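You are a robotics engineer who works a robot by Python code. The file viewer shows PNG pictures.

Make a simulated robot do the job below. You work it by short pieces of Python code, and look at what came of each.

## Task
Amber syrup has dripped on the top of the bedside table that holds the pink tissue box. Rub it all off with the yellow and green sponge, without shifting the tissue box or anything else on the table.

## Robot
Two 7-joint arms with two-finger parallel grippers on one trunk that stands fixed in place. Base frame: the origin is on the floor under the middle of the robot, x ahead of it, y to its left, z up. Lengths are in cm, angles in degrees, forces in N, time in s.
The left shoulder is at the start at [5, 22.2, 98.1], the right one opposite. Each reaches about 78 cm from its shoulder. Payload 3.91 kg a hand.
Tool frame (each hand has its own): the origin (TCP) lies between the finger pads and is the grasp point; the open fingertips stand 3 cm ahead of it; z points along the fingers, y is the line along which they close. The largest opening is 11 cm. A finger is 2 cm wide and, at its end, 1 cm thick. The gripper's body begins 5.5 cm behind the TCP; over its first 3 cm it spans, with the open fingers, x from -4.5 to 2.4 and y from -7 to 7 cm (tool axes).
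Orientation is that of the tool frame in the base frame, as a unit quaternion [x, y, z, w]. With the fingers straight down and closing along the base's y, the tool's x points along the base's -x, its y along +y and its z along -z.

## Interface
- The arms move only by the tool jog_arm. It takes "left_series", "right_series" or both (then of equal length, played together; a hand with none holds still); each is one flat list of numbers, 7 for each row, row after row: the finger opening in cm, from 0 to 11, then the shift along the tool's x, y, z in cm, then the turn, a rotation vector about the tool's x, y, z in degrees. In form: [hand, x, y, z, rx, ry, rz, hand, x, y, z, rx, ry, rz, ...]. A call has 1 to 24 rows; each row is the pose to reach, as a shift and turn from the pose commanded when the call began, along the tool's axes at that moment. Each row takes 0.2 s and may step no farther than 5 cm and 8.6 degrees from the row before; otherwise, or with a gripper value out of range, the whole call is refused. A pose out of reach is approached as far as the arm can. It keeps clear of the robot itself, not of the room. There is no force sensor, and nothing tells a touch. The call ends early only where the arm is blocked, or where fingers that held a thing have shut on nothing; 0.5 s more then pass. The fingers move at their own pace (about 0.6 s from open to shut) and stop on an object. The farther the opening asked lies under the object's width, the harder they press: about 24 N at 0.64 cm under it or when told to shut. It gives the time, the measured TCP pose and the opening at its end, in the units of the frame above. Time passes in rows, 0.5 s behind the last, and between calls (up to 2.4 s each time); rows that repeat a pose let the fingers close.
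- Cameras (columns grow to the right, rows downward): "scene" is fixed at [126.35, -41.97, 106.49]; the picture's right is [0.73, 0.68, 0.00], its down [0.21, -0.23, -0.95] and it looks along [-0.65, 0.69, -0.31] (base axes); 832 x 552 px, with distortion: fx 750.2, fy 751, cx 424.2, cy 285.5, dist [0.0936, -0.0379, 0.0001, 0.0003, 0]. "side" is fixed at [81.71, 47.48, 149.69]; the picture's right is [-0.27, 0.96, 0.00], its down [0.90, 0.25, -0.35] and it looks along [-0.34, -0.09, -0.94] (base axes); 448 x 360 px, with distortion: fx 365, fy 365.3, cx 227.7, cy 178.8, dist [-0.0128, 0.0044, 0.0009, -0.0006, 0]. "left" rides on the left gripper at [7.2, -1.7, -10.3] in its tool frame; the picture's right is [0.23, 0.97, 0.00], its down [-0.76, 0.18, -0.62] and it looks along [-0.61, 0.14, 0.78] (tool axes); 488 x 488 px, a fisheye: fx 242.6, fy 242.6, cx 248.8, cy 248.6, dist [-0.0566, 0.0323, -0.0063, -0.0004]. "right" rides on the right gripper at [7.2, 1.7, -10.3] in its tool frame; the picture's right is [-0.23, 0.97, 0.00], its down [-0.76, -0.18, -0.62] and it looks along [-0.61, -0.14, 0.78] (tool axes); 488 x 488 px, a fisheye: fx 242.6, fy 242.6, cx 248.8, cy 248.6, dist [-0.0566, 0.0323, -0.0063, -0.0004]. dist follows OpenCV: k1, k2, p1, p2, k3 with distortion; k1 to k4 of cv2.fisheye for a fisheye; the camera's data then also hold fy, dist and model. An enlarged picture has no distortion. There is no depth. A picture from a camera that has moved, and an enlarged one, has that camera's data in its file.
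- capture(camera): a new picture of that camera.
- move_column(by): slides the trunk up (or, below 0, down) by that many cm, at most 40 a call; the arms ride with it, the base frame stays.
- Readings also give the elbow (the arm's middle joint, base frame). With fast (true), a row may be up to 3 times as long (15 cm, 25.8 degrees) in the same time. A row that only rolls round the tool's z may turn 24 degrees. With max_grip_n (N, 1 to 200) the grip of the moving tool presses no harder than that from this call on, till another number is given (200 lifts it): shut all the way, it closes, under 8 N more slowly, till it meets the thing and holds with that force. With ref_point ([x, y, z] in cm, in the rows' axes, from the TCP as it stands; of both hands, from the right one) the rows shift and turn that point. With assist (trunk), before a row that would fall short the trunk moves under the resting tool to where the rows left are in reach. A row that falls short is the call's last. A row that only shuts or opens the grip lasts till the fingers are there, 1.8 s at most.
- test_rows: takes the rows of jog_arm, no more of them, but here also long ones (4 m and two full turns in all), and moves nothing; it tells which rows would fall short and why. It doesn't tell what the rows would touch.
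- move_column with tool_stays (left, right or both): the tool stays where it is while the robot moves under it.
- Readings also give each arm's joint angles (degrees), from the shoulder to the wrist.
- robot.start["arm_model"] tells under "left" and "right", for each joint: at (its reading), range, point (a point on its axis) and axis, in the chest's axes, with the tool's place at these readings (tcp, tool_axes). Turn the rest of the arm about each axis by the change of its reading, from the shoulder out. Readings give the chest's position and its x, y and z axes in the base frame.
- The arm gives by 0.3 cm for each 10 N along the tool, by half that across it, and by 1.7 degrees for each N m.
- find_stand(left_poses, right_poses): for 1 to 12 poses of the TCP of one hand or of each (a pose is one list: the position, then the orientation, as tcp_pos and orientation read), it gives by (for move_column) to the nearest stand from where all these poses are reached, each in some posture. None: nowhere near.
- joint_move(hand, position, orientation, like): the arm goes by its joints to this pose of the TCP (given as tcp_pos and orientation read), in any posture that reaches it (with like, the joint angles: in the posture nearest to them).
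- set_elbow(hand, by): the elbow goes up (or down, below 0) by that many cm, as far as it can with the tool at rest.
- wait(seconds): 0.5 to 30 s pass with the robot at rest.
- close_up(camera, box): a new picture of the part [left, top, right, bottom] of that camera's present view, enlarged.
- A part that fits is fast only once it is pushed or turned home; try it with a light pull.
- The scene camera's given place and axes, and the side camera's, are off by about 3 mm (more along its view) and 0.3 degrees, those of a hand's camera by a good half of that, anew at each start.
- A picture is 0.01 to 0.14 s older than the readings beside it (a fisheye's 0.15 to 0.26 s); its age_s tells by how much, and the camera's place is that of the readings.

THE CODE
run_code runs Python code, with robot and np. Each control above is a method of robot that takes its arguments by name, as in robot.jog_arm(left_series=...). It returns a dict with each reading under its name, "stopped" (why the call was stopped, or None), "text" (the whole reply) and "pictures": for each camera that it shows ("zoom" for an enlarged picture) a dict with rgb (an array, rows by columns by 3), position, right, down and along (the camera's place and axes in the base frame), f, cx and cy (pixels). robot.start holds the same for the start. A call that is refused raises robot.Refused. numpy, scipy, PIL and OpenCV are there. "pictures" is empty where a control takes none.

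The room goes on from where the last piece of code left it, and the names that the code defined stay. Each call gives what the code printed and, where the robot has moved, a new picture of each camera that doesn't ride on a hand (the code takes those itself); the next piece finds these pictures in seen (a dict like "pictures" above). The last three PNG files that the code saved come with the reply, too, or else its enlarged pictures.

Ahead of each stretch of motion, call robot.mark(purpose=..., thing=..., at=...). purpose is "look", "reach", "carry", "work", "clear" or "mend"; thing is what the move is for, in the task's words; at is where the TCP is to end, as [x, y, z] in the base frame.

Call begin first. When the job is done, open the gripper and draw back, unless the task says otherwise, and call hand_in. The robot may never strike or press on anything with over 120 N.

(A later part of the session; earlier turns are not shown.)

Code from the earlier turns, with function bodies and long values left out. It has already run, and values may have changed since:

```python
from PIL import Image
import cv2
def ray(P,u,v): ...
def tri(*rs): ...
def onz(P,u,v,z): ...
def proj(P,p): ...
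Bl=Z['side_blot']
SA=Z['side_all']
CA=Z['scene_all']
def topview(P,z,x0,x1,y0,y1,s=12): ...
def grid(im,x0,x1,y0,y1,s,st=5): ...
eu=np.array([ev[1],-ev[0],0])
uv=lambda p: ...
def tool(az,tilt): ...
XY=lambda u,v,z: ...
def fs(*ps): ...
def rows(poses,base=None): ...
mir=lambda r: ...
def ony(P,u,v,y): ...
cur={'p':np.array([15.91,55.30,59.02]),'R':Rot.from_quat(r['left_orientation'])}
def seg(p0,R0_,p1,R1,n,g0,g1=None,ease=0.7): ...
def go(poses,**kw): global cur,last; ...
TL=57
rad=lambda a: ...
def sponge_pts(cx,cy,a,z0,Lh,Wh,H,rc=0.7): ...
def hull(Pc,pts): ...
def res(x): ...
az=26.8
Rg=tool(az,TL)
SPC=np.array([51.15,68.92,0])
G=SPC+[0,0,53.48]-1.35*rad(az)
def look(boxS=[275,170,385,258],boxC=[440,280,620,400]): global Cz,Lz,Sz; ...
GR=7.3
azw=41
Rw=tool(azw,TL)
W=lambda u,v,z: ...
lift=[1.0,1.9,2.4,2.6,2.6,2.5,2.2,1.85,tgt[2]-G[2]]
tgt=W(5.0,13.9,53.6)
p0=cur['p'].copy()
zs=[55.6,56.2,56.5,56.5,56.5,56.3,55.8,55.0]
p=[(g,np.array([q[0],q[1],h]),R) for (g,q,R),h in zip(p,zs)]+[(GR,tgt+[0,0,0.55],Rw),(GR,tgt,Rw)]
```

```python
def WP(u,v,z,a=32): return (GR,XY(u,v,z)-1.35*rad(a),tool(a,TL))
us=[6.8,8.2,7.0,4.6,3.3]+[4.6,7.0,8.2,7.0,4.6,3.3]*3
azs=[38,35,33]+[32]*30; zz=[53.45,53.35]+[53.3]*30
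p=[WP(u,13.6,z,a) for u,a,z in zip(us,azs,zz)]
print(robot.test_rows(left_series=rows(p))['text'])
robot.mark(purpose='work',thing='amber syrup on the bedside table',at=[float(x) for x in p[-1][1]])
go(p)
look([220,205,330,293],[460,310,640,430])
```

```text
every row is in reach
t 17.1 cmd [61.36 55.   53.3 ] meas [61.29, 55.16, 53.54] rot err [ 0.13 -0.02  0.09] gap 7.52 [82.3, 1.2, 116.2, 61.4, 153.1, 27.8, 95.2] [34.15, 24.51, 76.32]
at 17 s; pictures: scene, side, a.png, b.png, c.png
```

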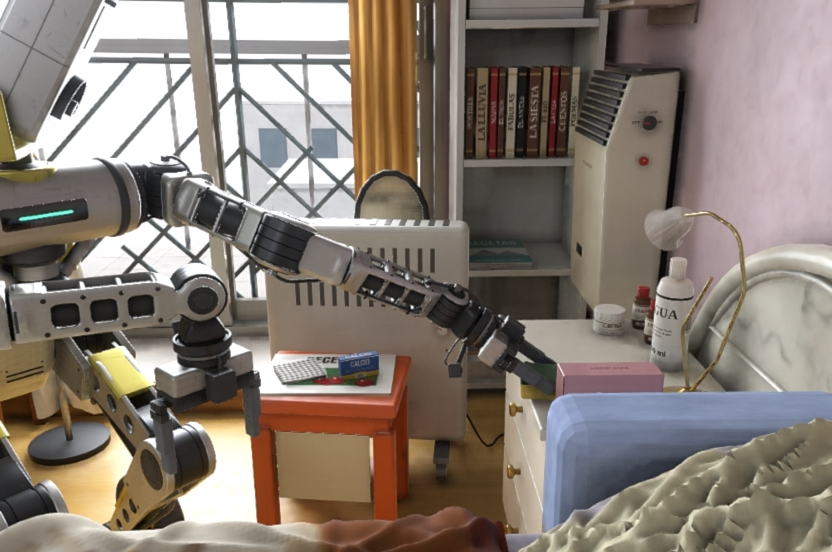

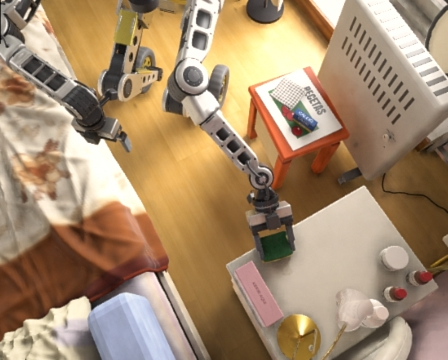

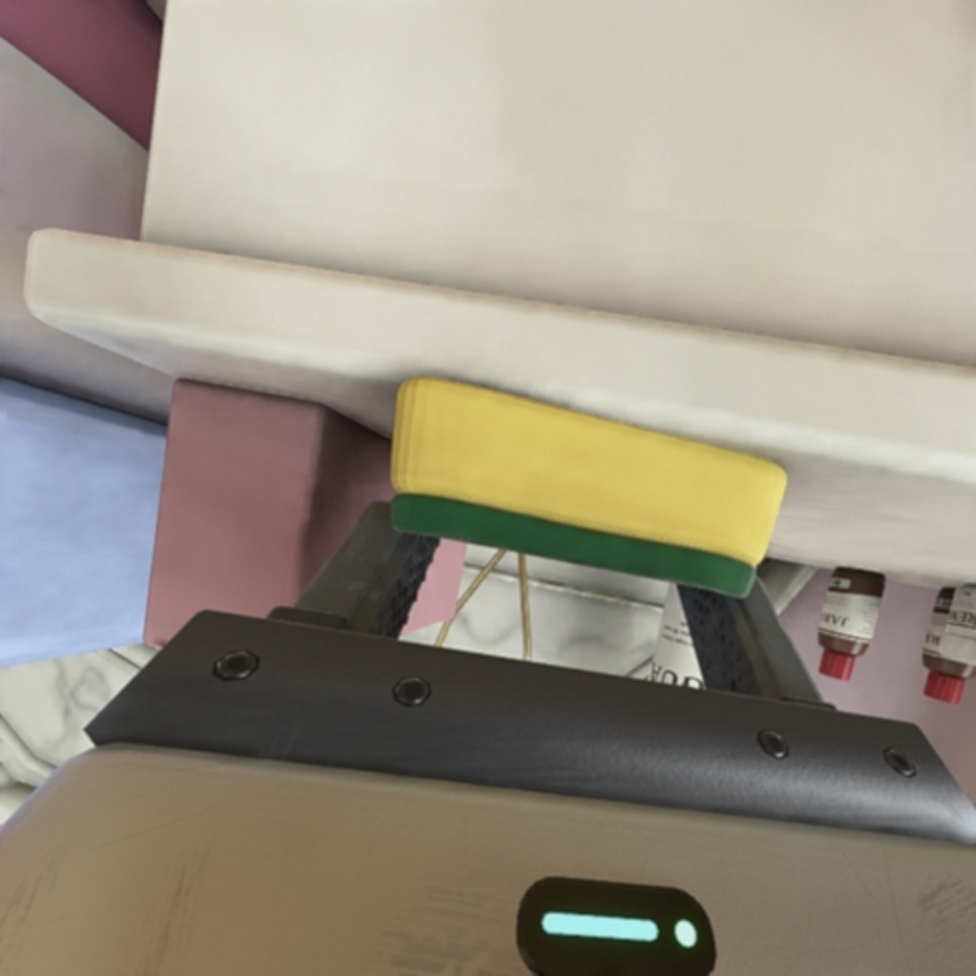

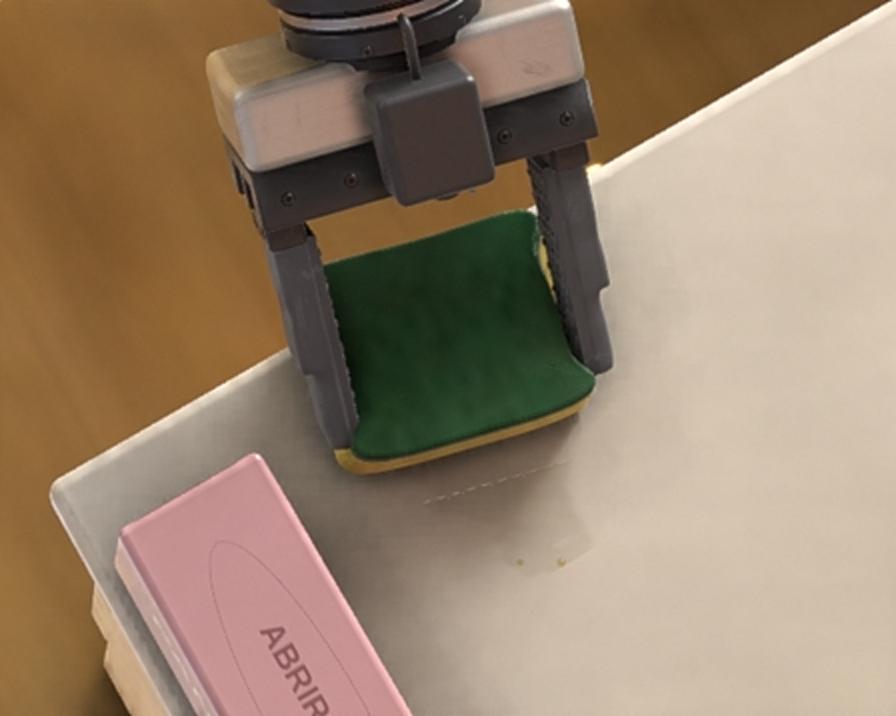

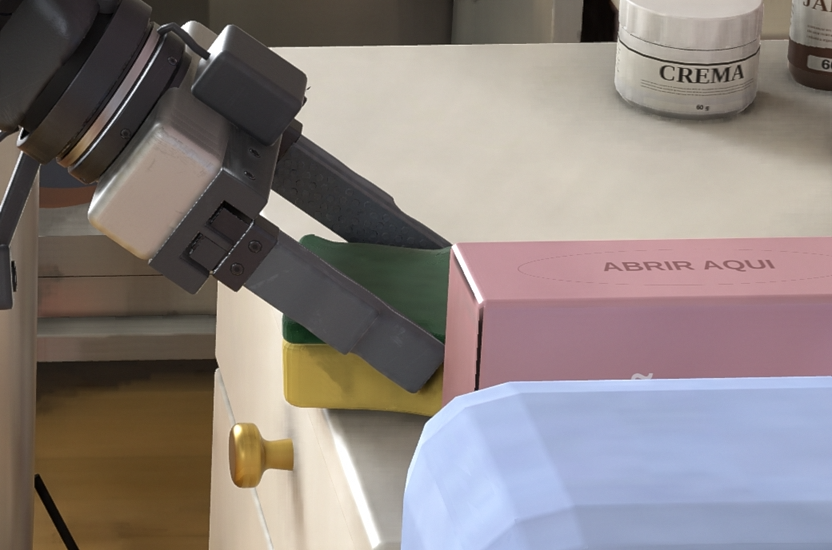

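```python
OFF=np.array([0.11,0.37,0.08])
def suv(P,u,v,z=50.3): return uv(onz(P,u,v,z-OFF[2])+OFF)
for n,q in {'speck1':(520,562),'speck2':(561,563),'smear corner':(595,545),'smear corner2':(515,576),'line a':(425,502),'line b':(565,461),'sponge bot far-left':(345,472),'bot far right':(582,410)}.items(): print(n,suv(Sz,q[0]/2,q[1]/2))
for n,q in {'top fl':(355,455),'top fr':(595,385),'top nr':(530,211),'top nl':(325,265)}.items(): print(n,suv(Sz,q[0]/2,q[1]/2,53.4))
print('tcp',uv(last['left_tcp_pos']))
def fine(box=[252,232,322,290],n=4,name='a.png'):
    ims=[robot.close_up(camera='side',box=box)['pictures']['zoom'] for _ in range(n)]
    P=dict(ims[0]);im=np.mean([i['rgb'].astype(float) for i in ims],0);P['rgb']=im.astype('u1')
    Image.fromarray(cv2.resize(P['rgb'],None,fx=2.2,fy=2.2,interpolation=cv2.INTER_CUBIC)).save(name)
    hp=im-cv2.GaussianBlur(im,(0,0),12)
    Image.fromarray(cv2.resize(np.clip(128+hp*6,0,255).astype('u1'),None,fx=2.2,fy=2.2,interpolation=cv2.INTER_CUBIC)).save('hp.png')
    return P
F1=fine()
for u in [8.5,9,9.5,10,10.5,11]:
    print(u,robot.test_rows(left_series=rows([WP(u,13.6,53.3)]))['text'])
```

```text
speck1 [ 9.93 12.36]
speck2 [10.61 13.51]
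smear corner [10.67 14.79]
smear corner2 [10.22 11.98]
line a [ 6.78 10.66]
line b [ 7.91 15.39]
sponge bot far-left [4.67 8.87]
bot far right [ 6.78 16.78]
top fl [4.58 8.98]
top fr [ 6.46 16.88]
top nr [ 0.63 18.11]
top nl [-1.14 11.3 ]
tcp [ 2.05 14.06]
8.5 every row is in reach
9 every row is in reach
9.5 every row is in reach
10 every row is in reach
10.5 left hand would fall short: row 1 (row 1: the arm is stretched; short by 0.6 cm and 0.0 degrees; the last pose is in reach with the trunk moved by -5.0 cm; with assist the robot looks for a place from which the rows are in reach)
11 left hand would fall short: row 1 (row 1: the arm is stretched; short by 0.8 cm and 0.0 degrees; the last pose is in reach with the trunk moved by -5.0 cm; with assist the robot looks for a place from which the rows are in reach)
at 17 s; pictures: scene, side, a.png, hp.png
```

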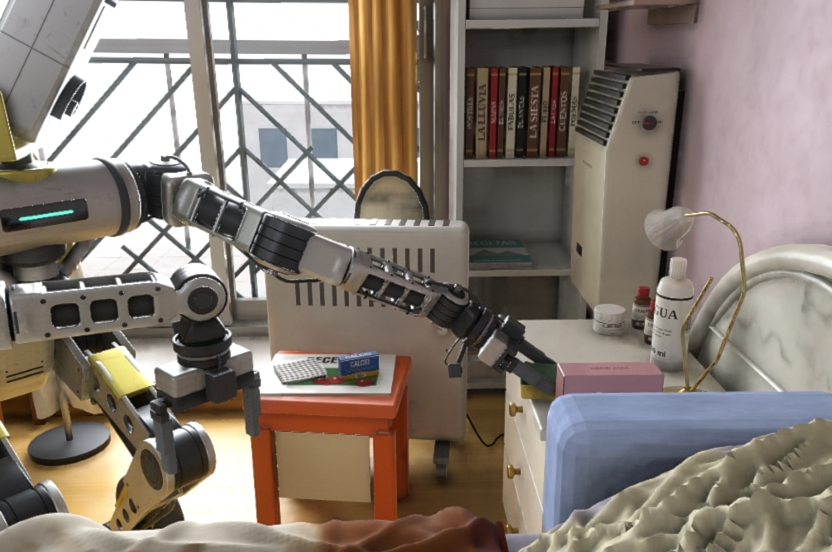

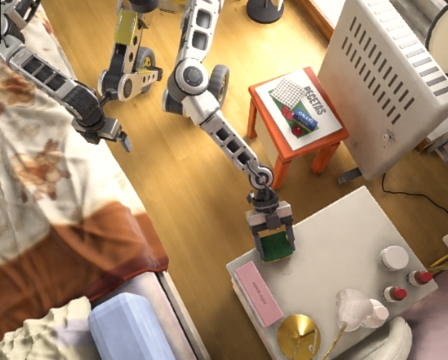

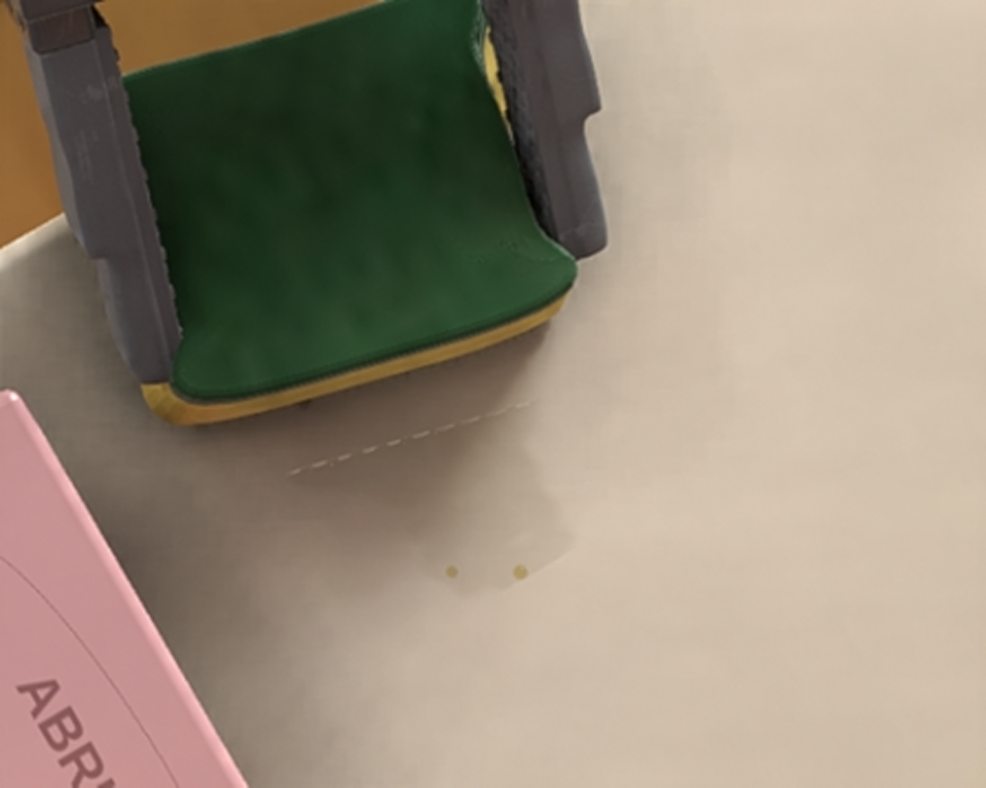

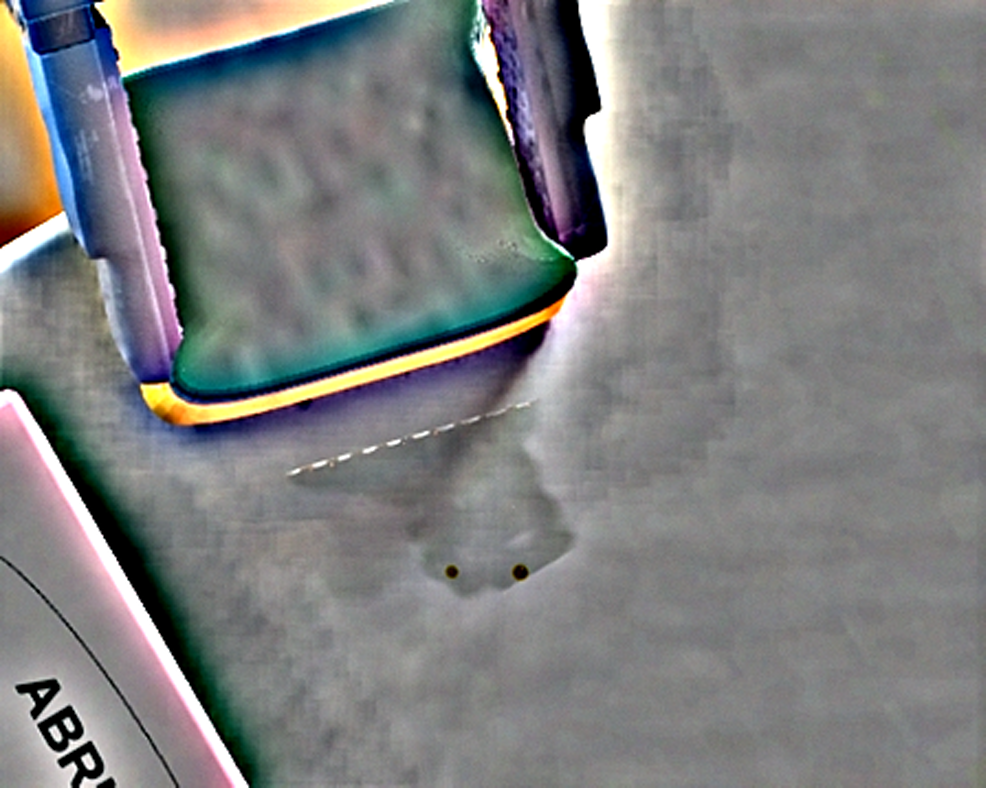

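```python
pts=[(5.0,13.6,54.6),(7.6,13.6,55.0),(9.3,13.4,54.6),(9.5,13.2,53.35),(9.7,14.3,53.25),(9.95,15.4,53.25),(9.7,14.3,53.25),(9.45,13.0,53.25),(9.7,14.3,53.25),(9.95,15.4,53.25),(9.7,14.3,53.25),(9.35,13.2,53.25),(8.3,13.3,53.25),(6.5,13.4,53.25),(4.6,13.4,53.25),(3.6,13.4,53.3)]
p=[WP(*q) for q in pts]
t=robot.test_rows(left_series=rows(p))['text'];print(t)
if 'every row' in t:
    robot.mark(purpose='work',thing='amber syrup on the bedside table',at=[float(x) for x in p[-1][1]])
    go(p)
    look([220,205,330,293],[460,310,640,430]);F2=fine(name='d.png')
```

```text
every row is in reach
t 20.6 cmd [61.71 55.07 53.3 ] meas [61.74, 55.1, 53.53] rot err [ 0.31 -0.11  0.12] gap 7.52 [82.0, 1.2, 115.9, 60.6, 152.8, 27.2, 96.2] [34.17, 24.81, 76.74]
at 21 s; pictures: scene, side, c.png, d.png, hp.png
```

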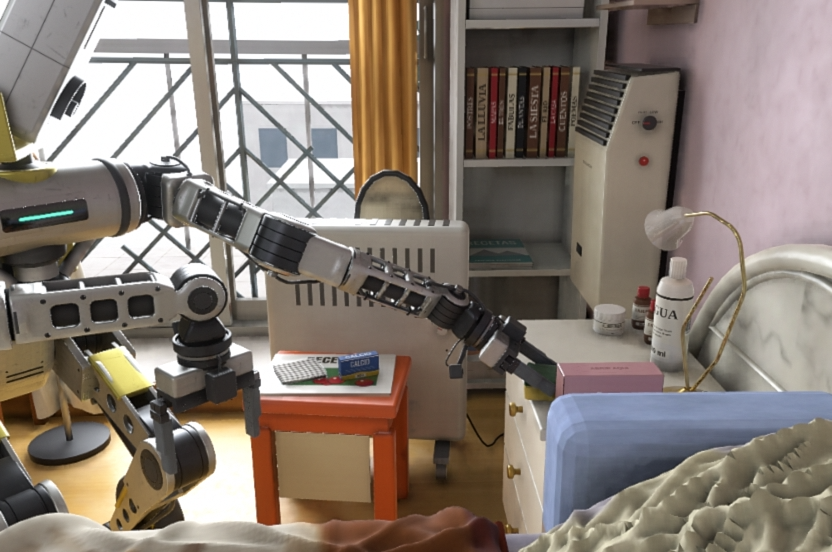

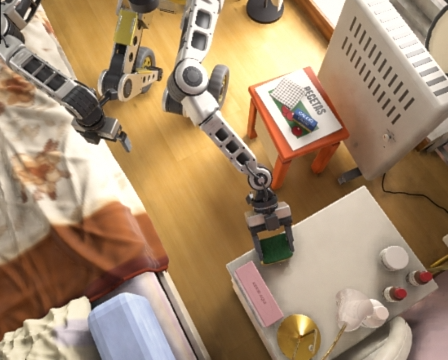

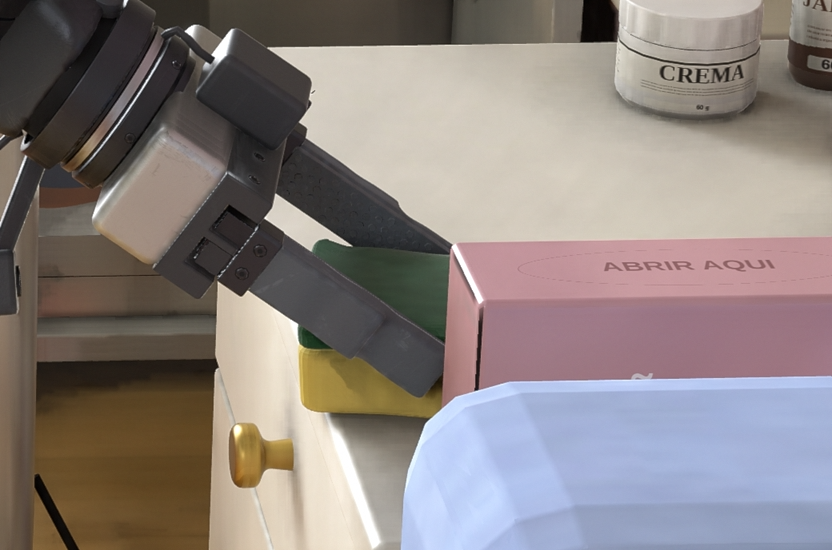

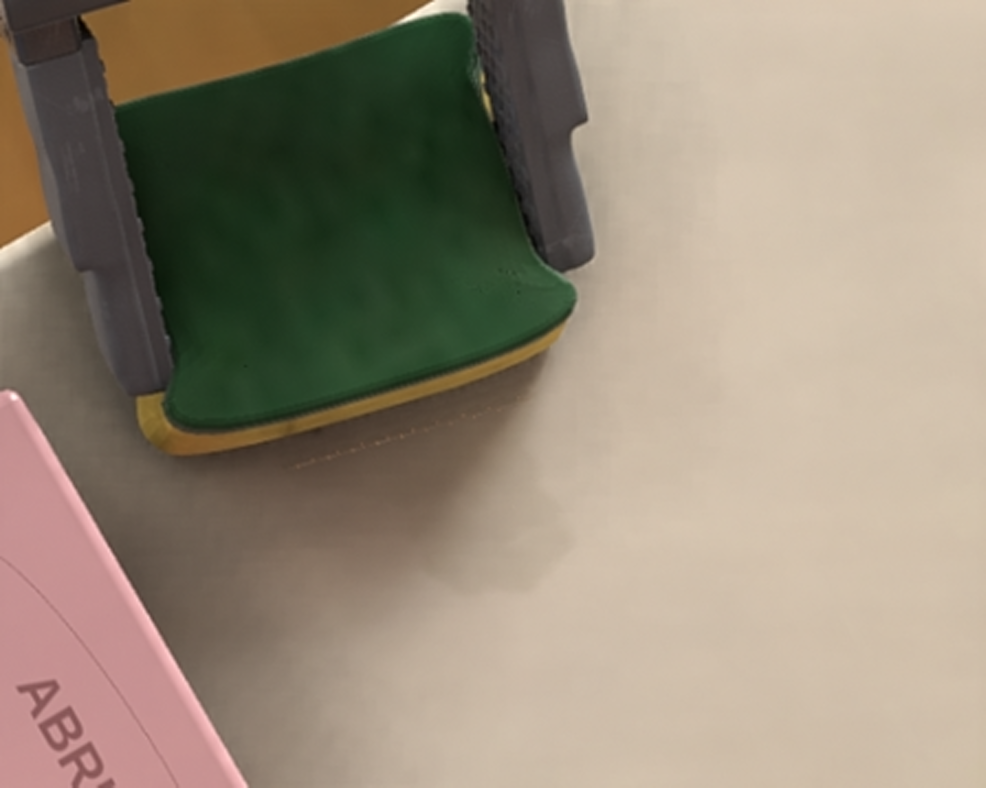

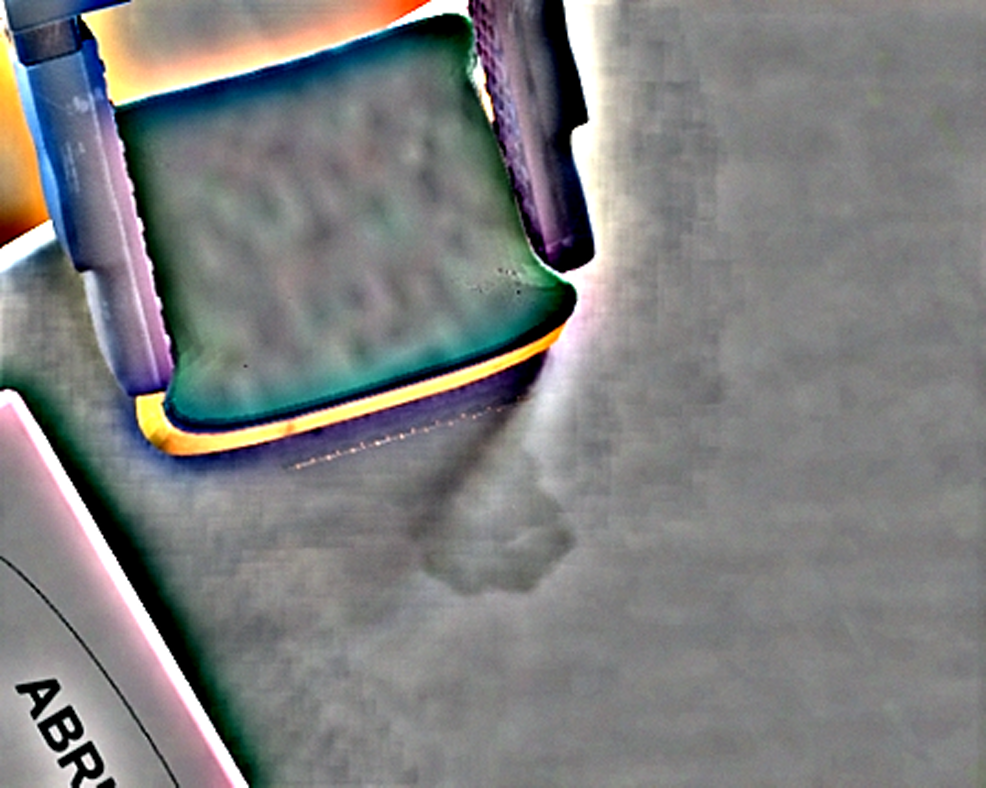

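```python
pts=[(2.8,13.0,53.3),(2.7,14.0,53.3),(2.7,15.2,53.3),(2.7,14.0,53.3),(2.7,12.7,53.3),(2.8,14.0,53.3),(3.0,15.2,53.3),(3.4,14.1,53.3),(4.0,13.1,53.3),(5.2,13.2,53.3)]
p=[WP(*q) for q in pts]
robot.mark(purpose='work',thing='amber syrup on the bedside table',at=[float(x) for x in p[-1][1]])
go(p)
if not last['stopped']:
    HOME=G+0.9*eu
    tgt=HOME+[0,0,2.3]
    p=seg(cur['p'],cur['R'],tgt,Rg,9,GR,ease=1.0)
    zs=[54.9,55.9,56.4,56.6,56.6,56.5,56.3,56.0,tgt[2]]
    p=[(g,np.array([q[0],q[1],h]),R) for (g,q,R),h in zip(p,zs)]
    robot.mark(purpose='carry',thing='yellow and green sponge',at=[float(x) for x in tgt])
    go(p)
look([220,205,330,293],[460,310,640,430]);F3=fine(box=[243,228,313,286],name='d.png')
```

```text
t 23.1 cmd [62.99 56.06 53.3 ] meas [62.95, 55.94, 53.58] rot err [0.31 0.18 0.03] gap 7.48 [81.9, 5.0, 117.4, 53.6, 147.3, 24.1, 99.8] [33.95, 26.48, 76.36]
t 25.2 cmd [50.58 68.95 55.78] meas [50.47, 69.05, 55.83] rot err [0.2  0.1  0.01] gap 7.43 [81.6, 22.8, 113.6, 60.0, 150.6, 51.5, 87.9] [31.17, 35.48, 76.71]
at 25 s; pictures: scene, side, c.png, d.png, hp.png
```

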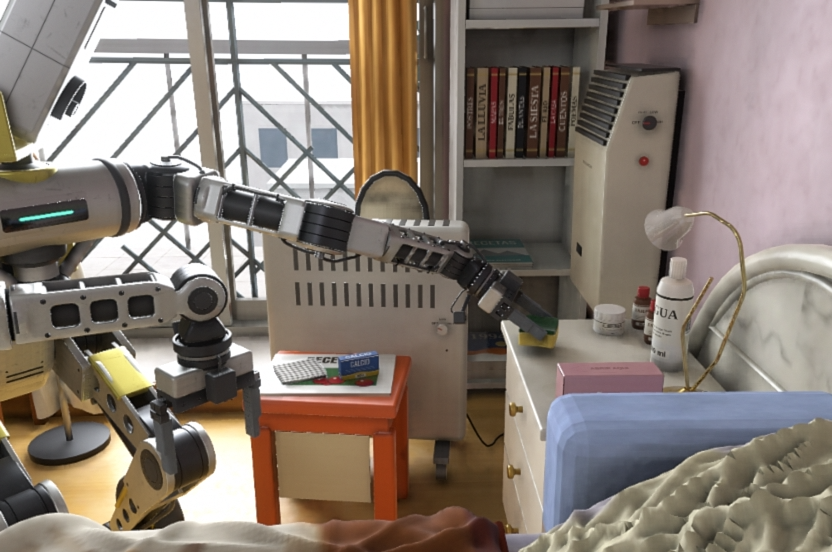

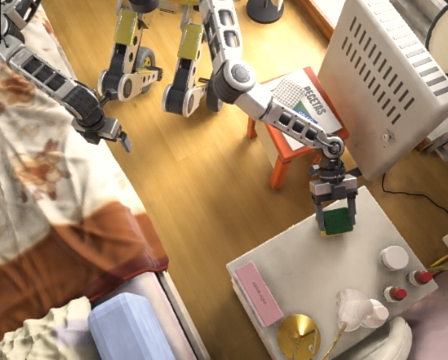

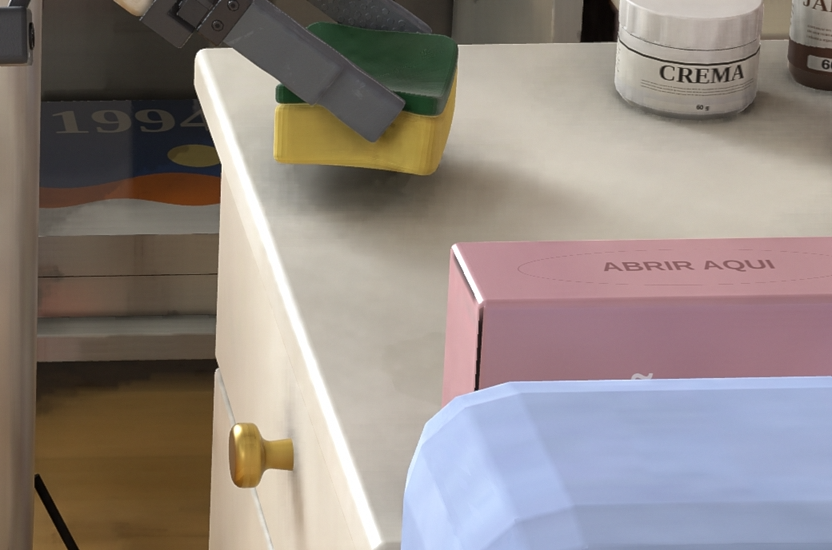

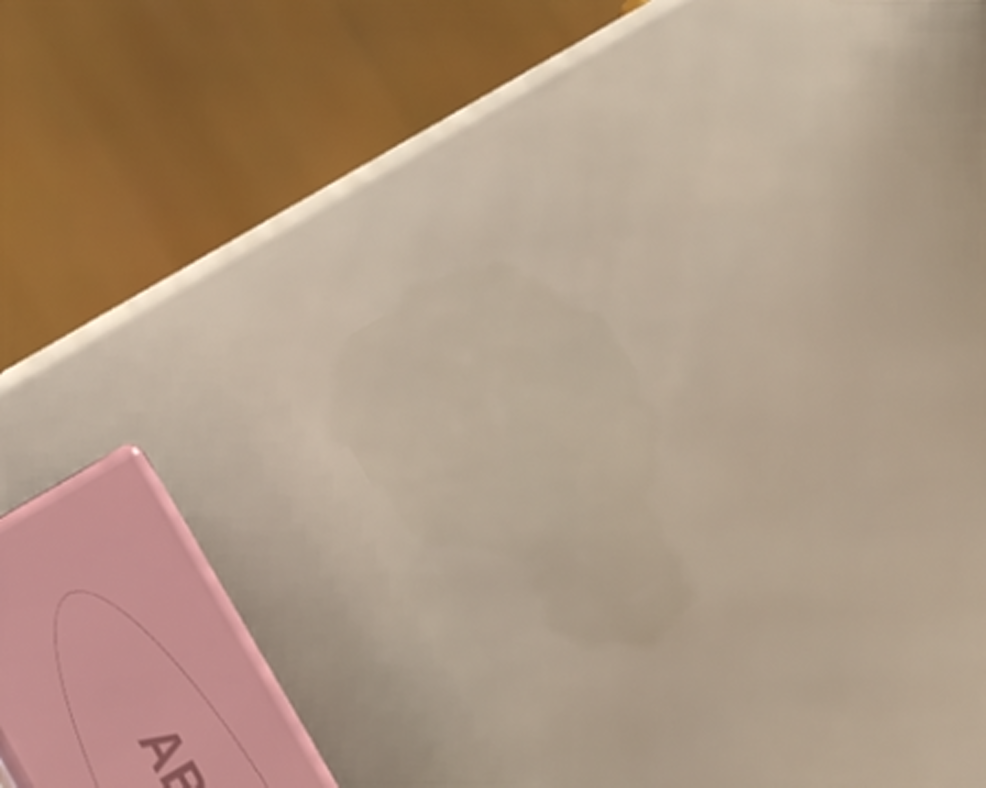

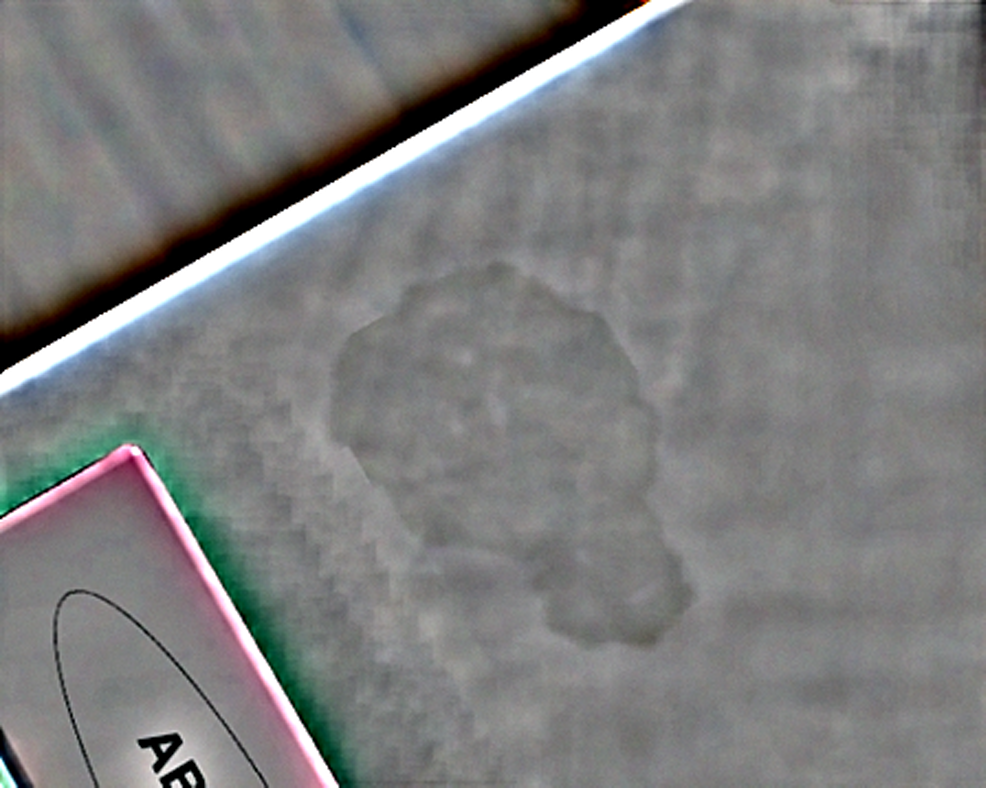

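```python
def tv(P): return topview(P,50.2,58,72,51,65,40).astype(float)
T0,T1,T2,T3=tv(Bl),tv(F1),tv(F2),tv(F3)
Image.fromarray(np.vstack([np.hstack([T0,T1]),np.hstack([T2,T3])]).astype('u1')).save('a.png')
def step(P,a,b):
    o=[]
    for q in (a,b):
        w=onz(F3,q[0]/2.2,q[1]/2.2,50.2);u_,v_=np.round(proj(P,w)).astype(int);o.append(P['rgb'][v_-2:v_+3,u_-2:u_+3].reshape(-1,3).mean(0))
    return np.round(o[0]/o[1],3).tolist()
for n,P in [('F1',F1),('F2',F2),('F3',F3),('start',Bl)]: print(n,'far lobe',step(P,(672,603),(697,615)),step(P,(590,628),(585,655)))
for a_,b_ in [((350,400),(320,400)),((490,280),(490,250)),((612,360),(640,348)),((405,490),(380,505))]: print('main',step(F3,a_,b_),'start',step(Bl,a_,b_))
A=robot.close_up(camera='side',box=[220,175,448,360])['pictures']['zoom']
Image.fromarray(cv2.resize(A['rgb'],None,fx=2,fy=2,interpolation=cv2.INTER_CUBIC)).save('b.png')
Lq=robot.close_up(camera='left',box=[40,130,200,230])['pictures']['zoom']
Image.fromarray(cv2.resize(Lq['rgb'][::-1,::-1],None,fx=2,fy=2,interpolation=cv2.INTER_CUBIC)).save('c.png')
```

```text
F1 far lobe [0.931, 0.93, 0.914] [0.933, 0.93, 0.914]
F2 far lobe [0.932, 0.927, 0.918] [0.934, 0.932, 0.919]
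F3 far lobe [0.965, 0.97, 0.955] [0.96, 0.956, 0.949]
start far lobe [1.004, 1.002, 1.005] [1.01, 1.009, 1.012]
main [0.963, 0.961, 0.955] start [0.993, 0.993, 0.996]
main [0.981, 0.983, 0.974] start [0.961, 0.96, 0.96]
main [0.97, 0.976, 0.964] start [0.999, 1.001, 1.003]
main [0.965, 0.962, 0.956] start [0.995, 0.993, 0.993]
at 25 s; pictures: a.png, b.png, c.png
```

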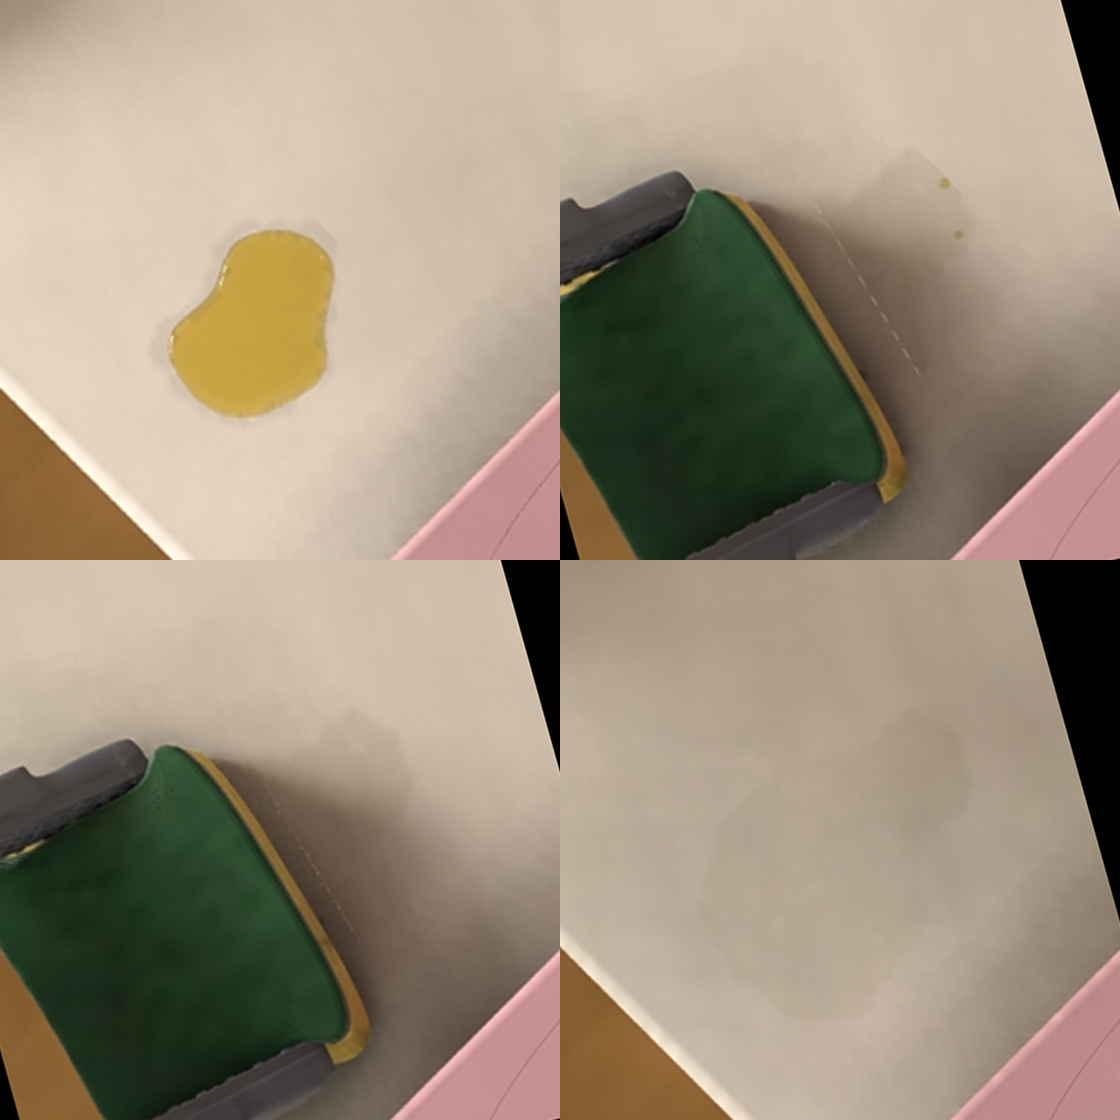

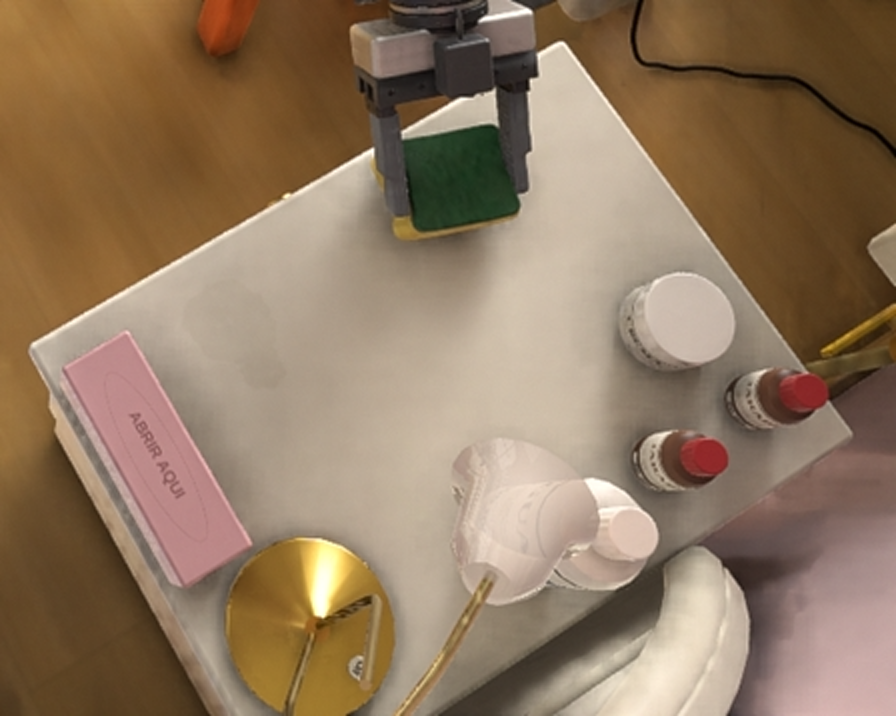

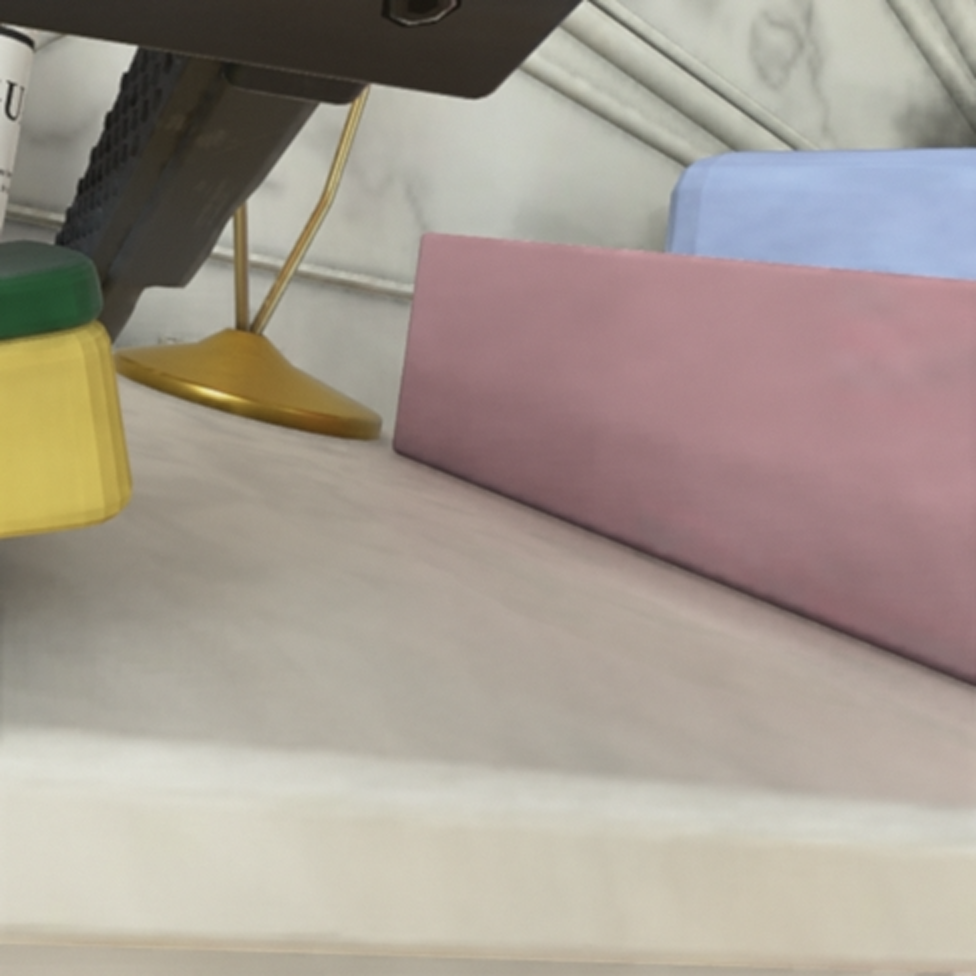

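```python
H=HOME+[0,0,0.05]
robot.mark(purpose='carry',thing='yellow and green sponge',at=[float(x) for x in H])
go([(GR,H+[0,0,1.5],Rg),(GR,H+[0,0,0.6],Rg),(GR,H,Rg)])
if not last['stopped']:
    OUT=H-9*rad(az)+[0,0,11]
    robot.mark(purpose='clear',thing='yellow and green sponge',at=[float(x) for x in OUT])
    go([(11,H,Rg)]+seg(H,Rg,OUT,Rg,7,11,ease=1.0))
A2=robot.close_up(camera='side',box=[215,170,448,360])['pictures']['zoom']
B2=robot.close_up(camera='scene',box=[480,260,740,432])['pictures']['zoom']
Image.fromarray(cv2.resize(np.hstack([SA['rgb'],A2['rgb']]),None,fx=1.6,fy=1.6,interpolation=cv2.INTER_CUBIC)).save('a.png')
Image.fromarray(np.vstack([CA['rgb'],B2['rgb']])).save('b.png')
D2=robot.close_up(camera='side',box=[250,195,370,291])['pictures']['zoom']
Image.fromarray(cv2.resize(D2['rgb'],None,fx=2,fy=2,interpolation=cv2.INTER_CUBIC)).save('c.png')
```

```text
t 26.3 cmd [50.58 68.95 53.53] meas [50.39, 69.03, 53.59] rot err [-0.14  0.13 -0.09] gap 7.49 [78.5, 23.8, 115.6, 56.8, 153.0, 49.6, 86.5] [30.88, 36.03, 75.06]
t 28.6 cmd [42.55 64.89 64.53] meas [42.36, 64.82, 64.62] rot err [-0.14  0.13 -0.09] gap 11.0 [94.2, 12.5, 105.0, 94.0, 146.7, 71.9, 82.1] [33.75, 30.55, 82.88]
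at 29 s; pictures: scene, side, a.png, b.png, c.png
```

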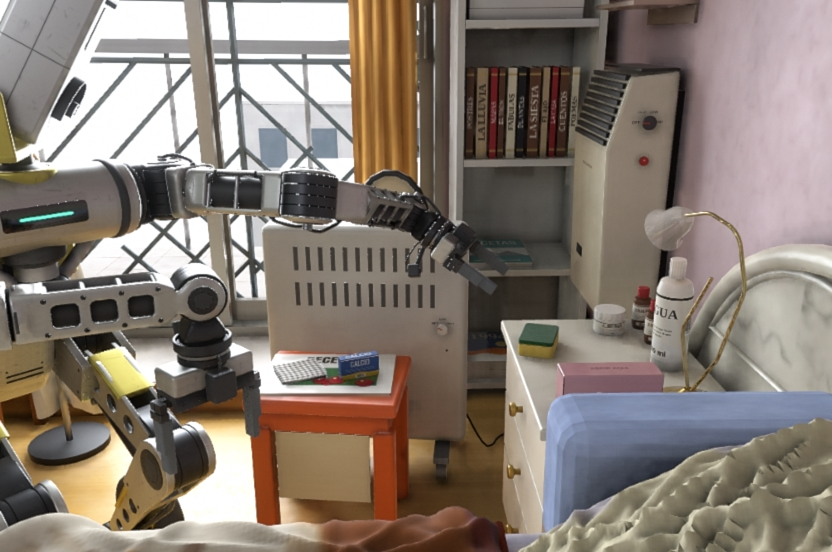

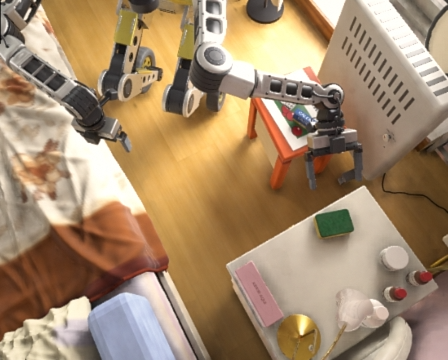

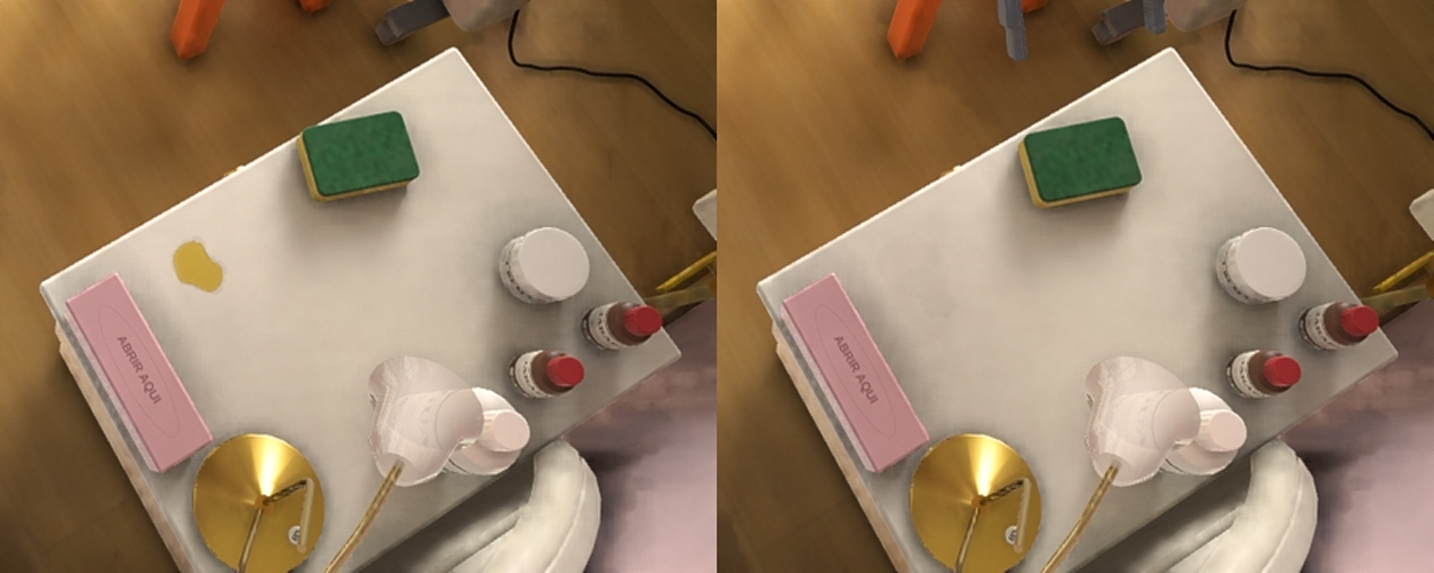

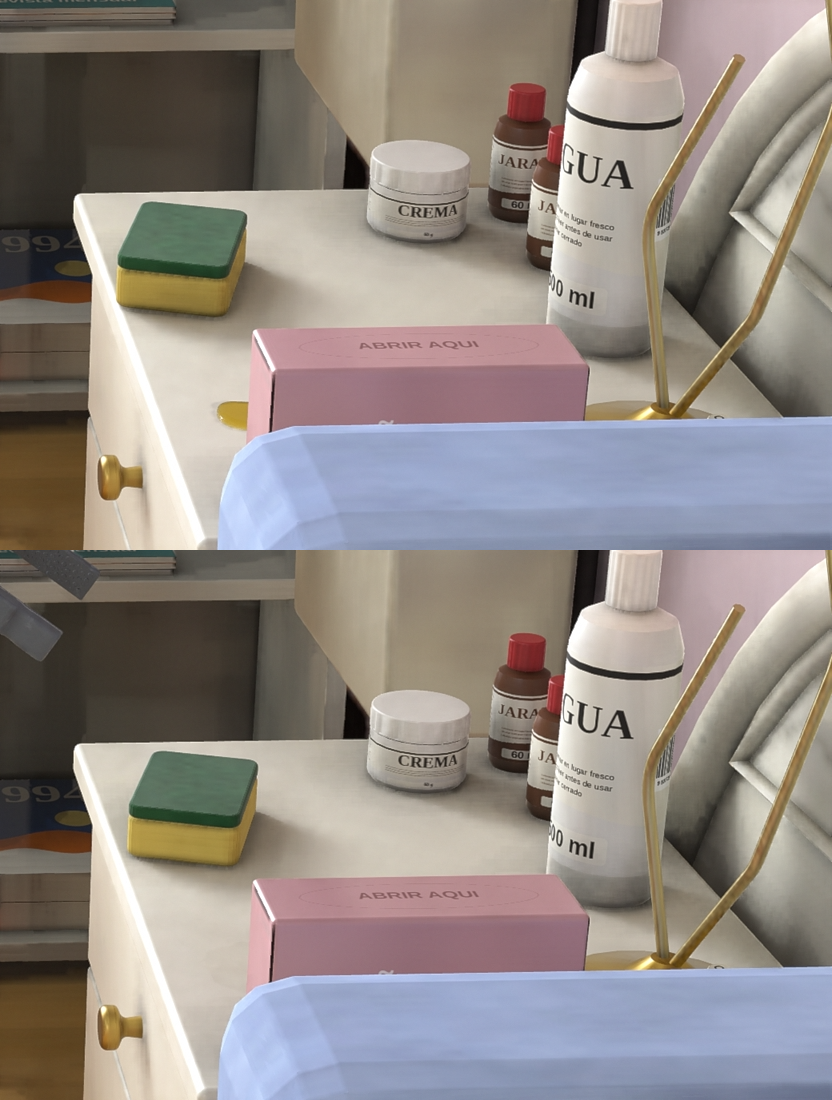

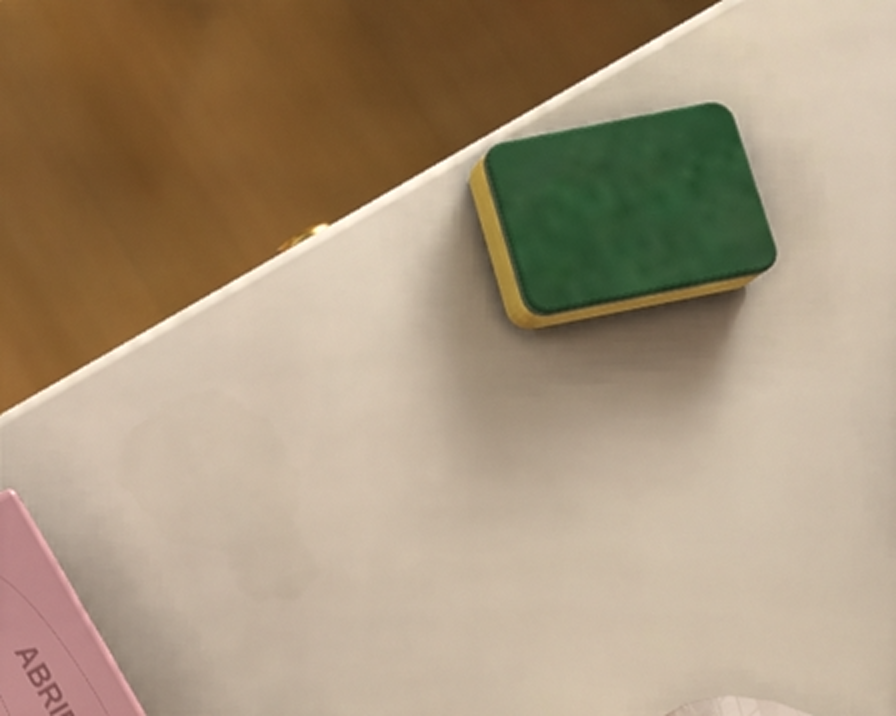

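Request:
hand_in()

```text
Handed in.
```

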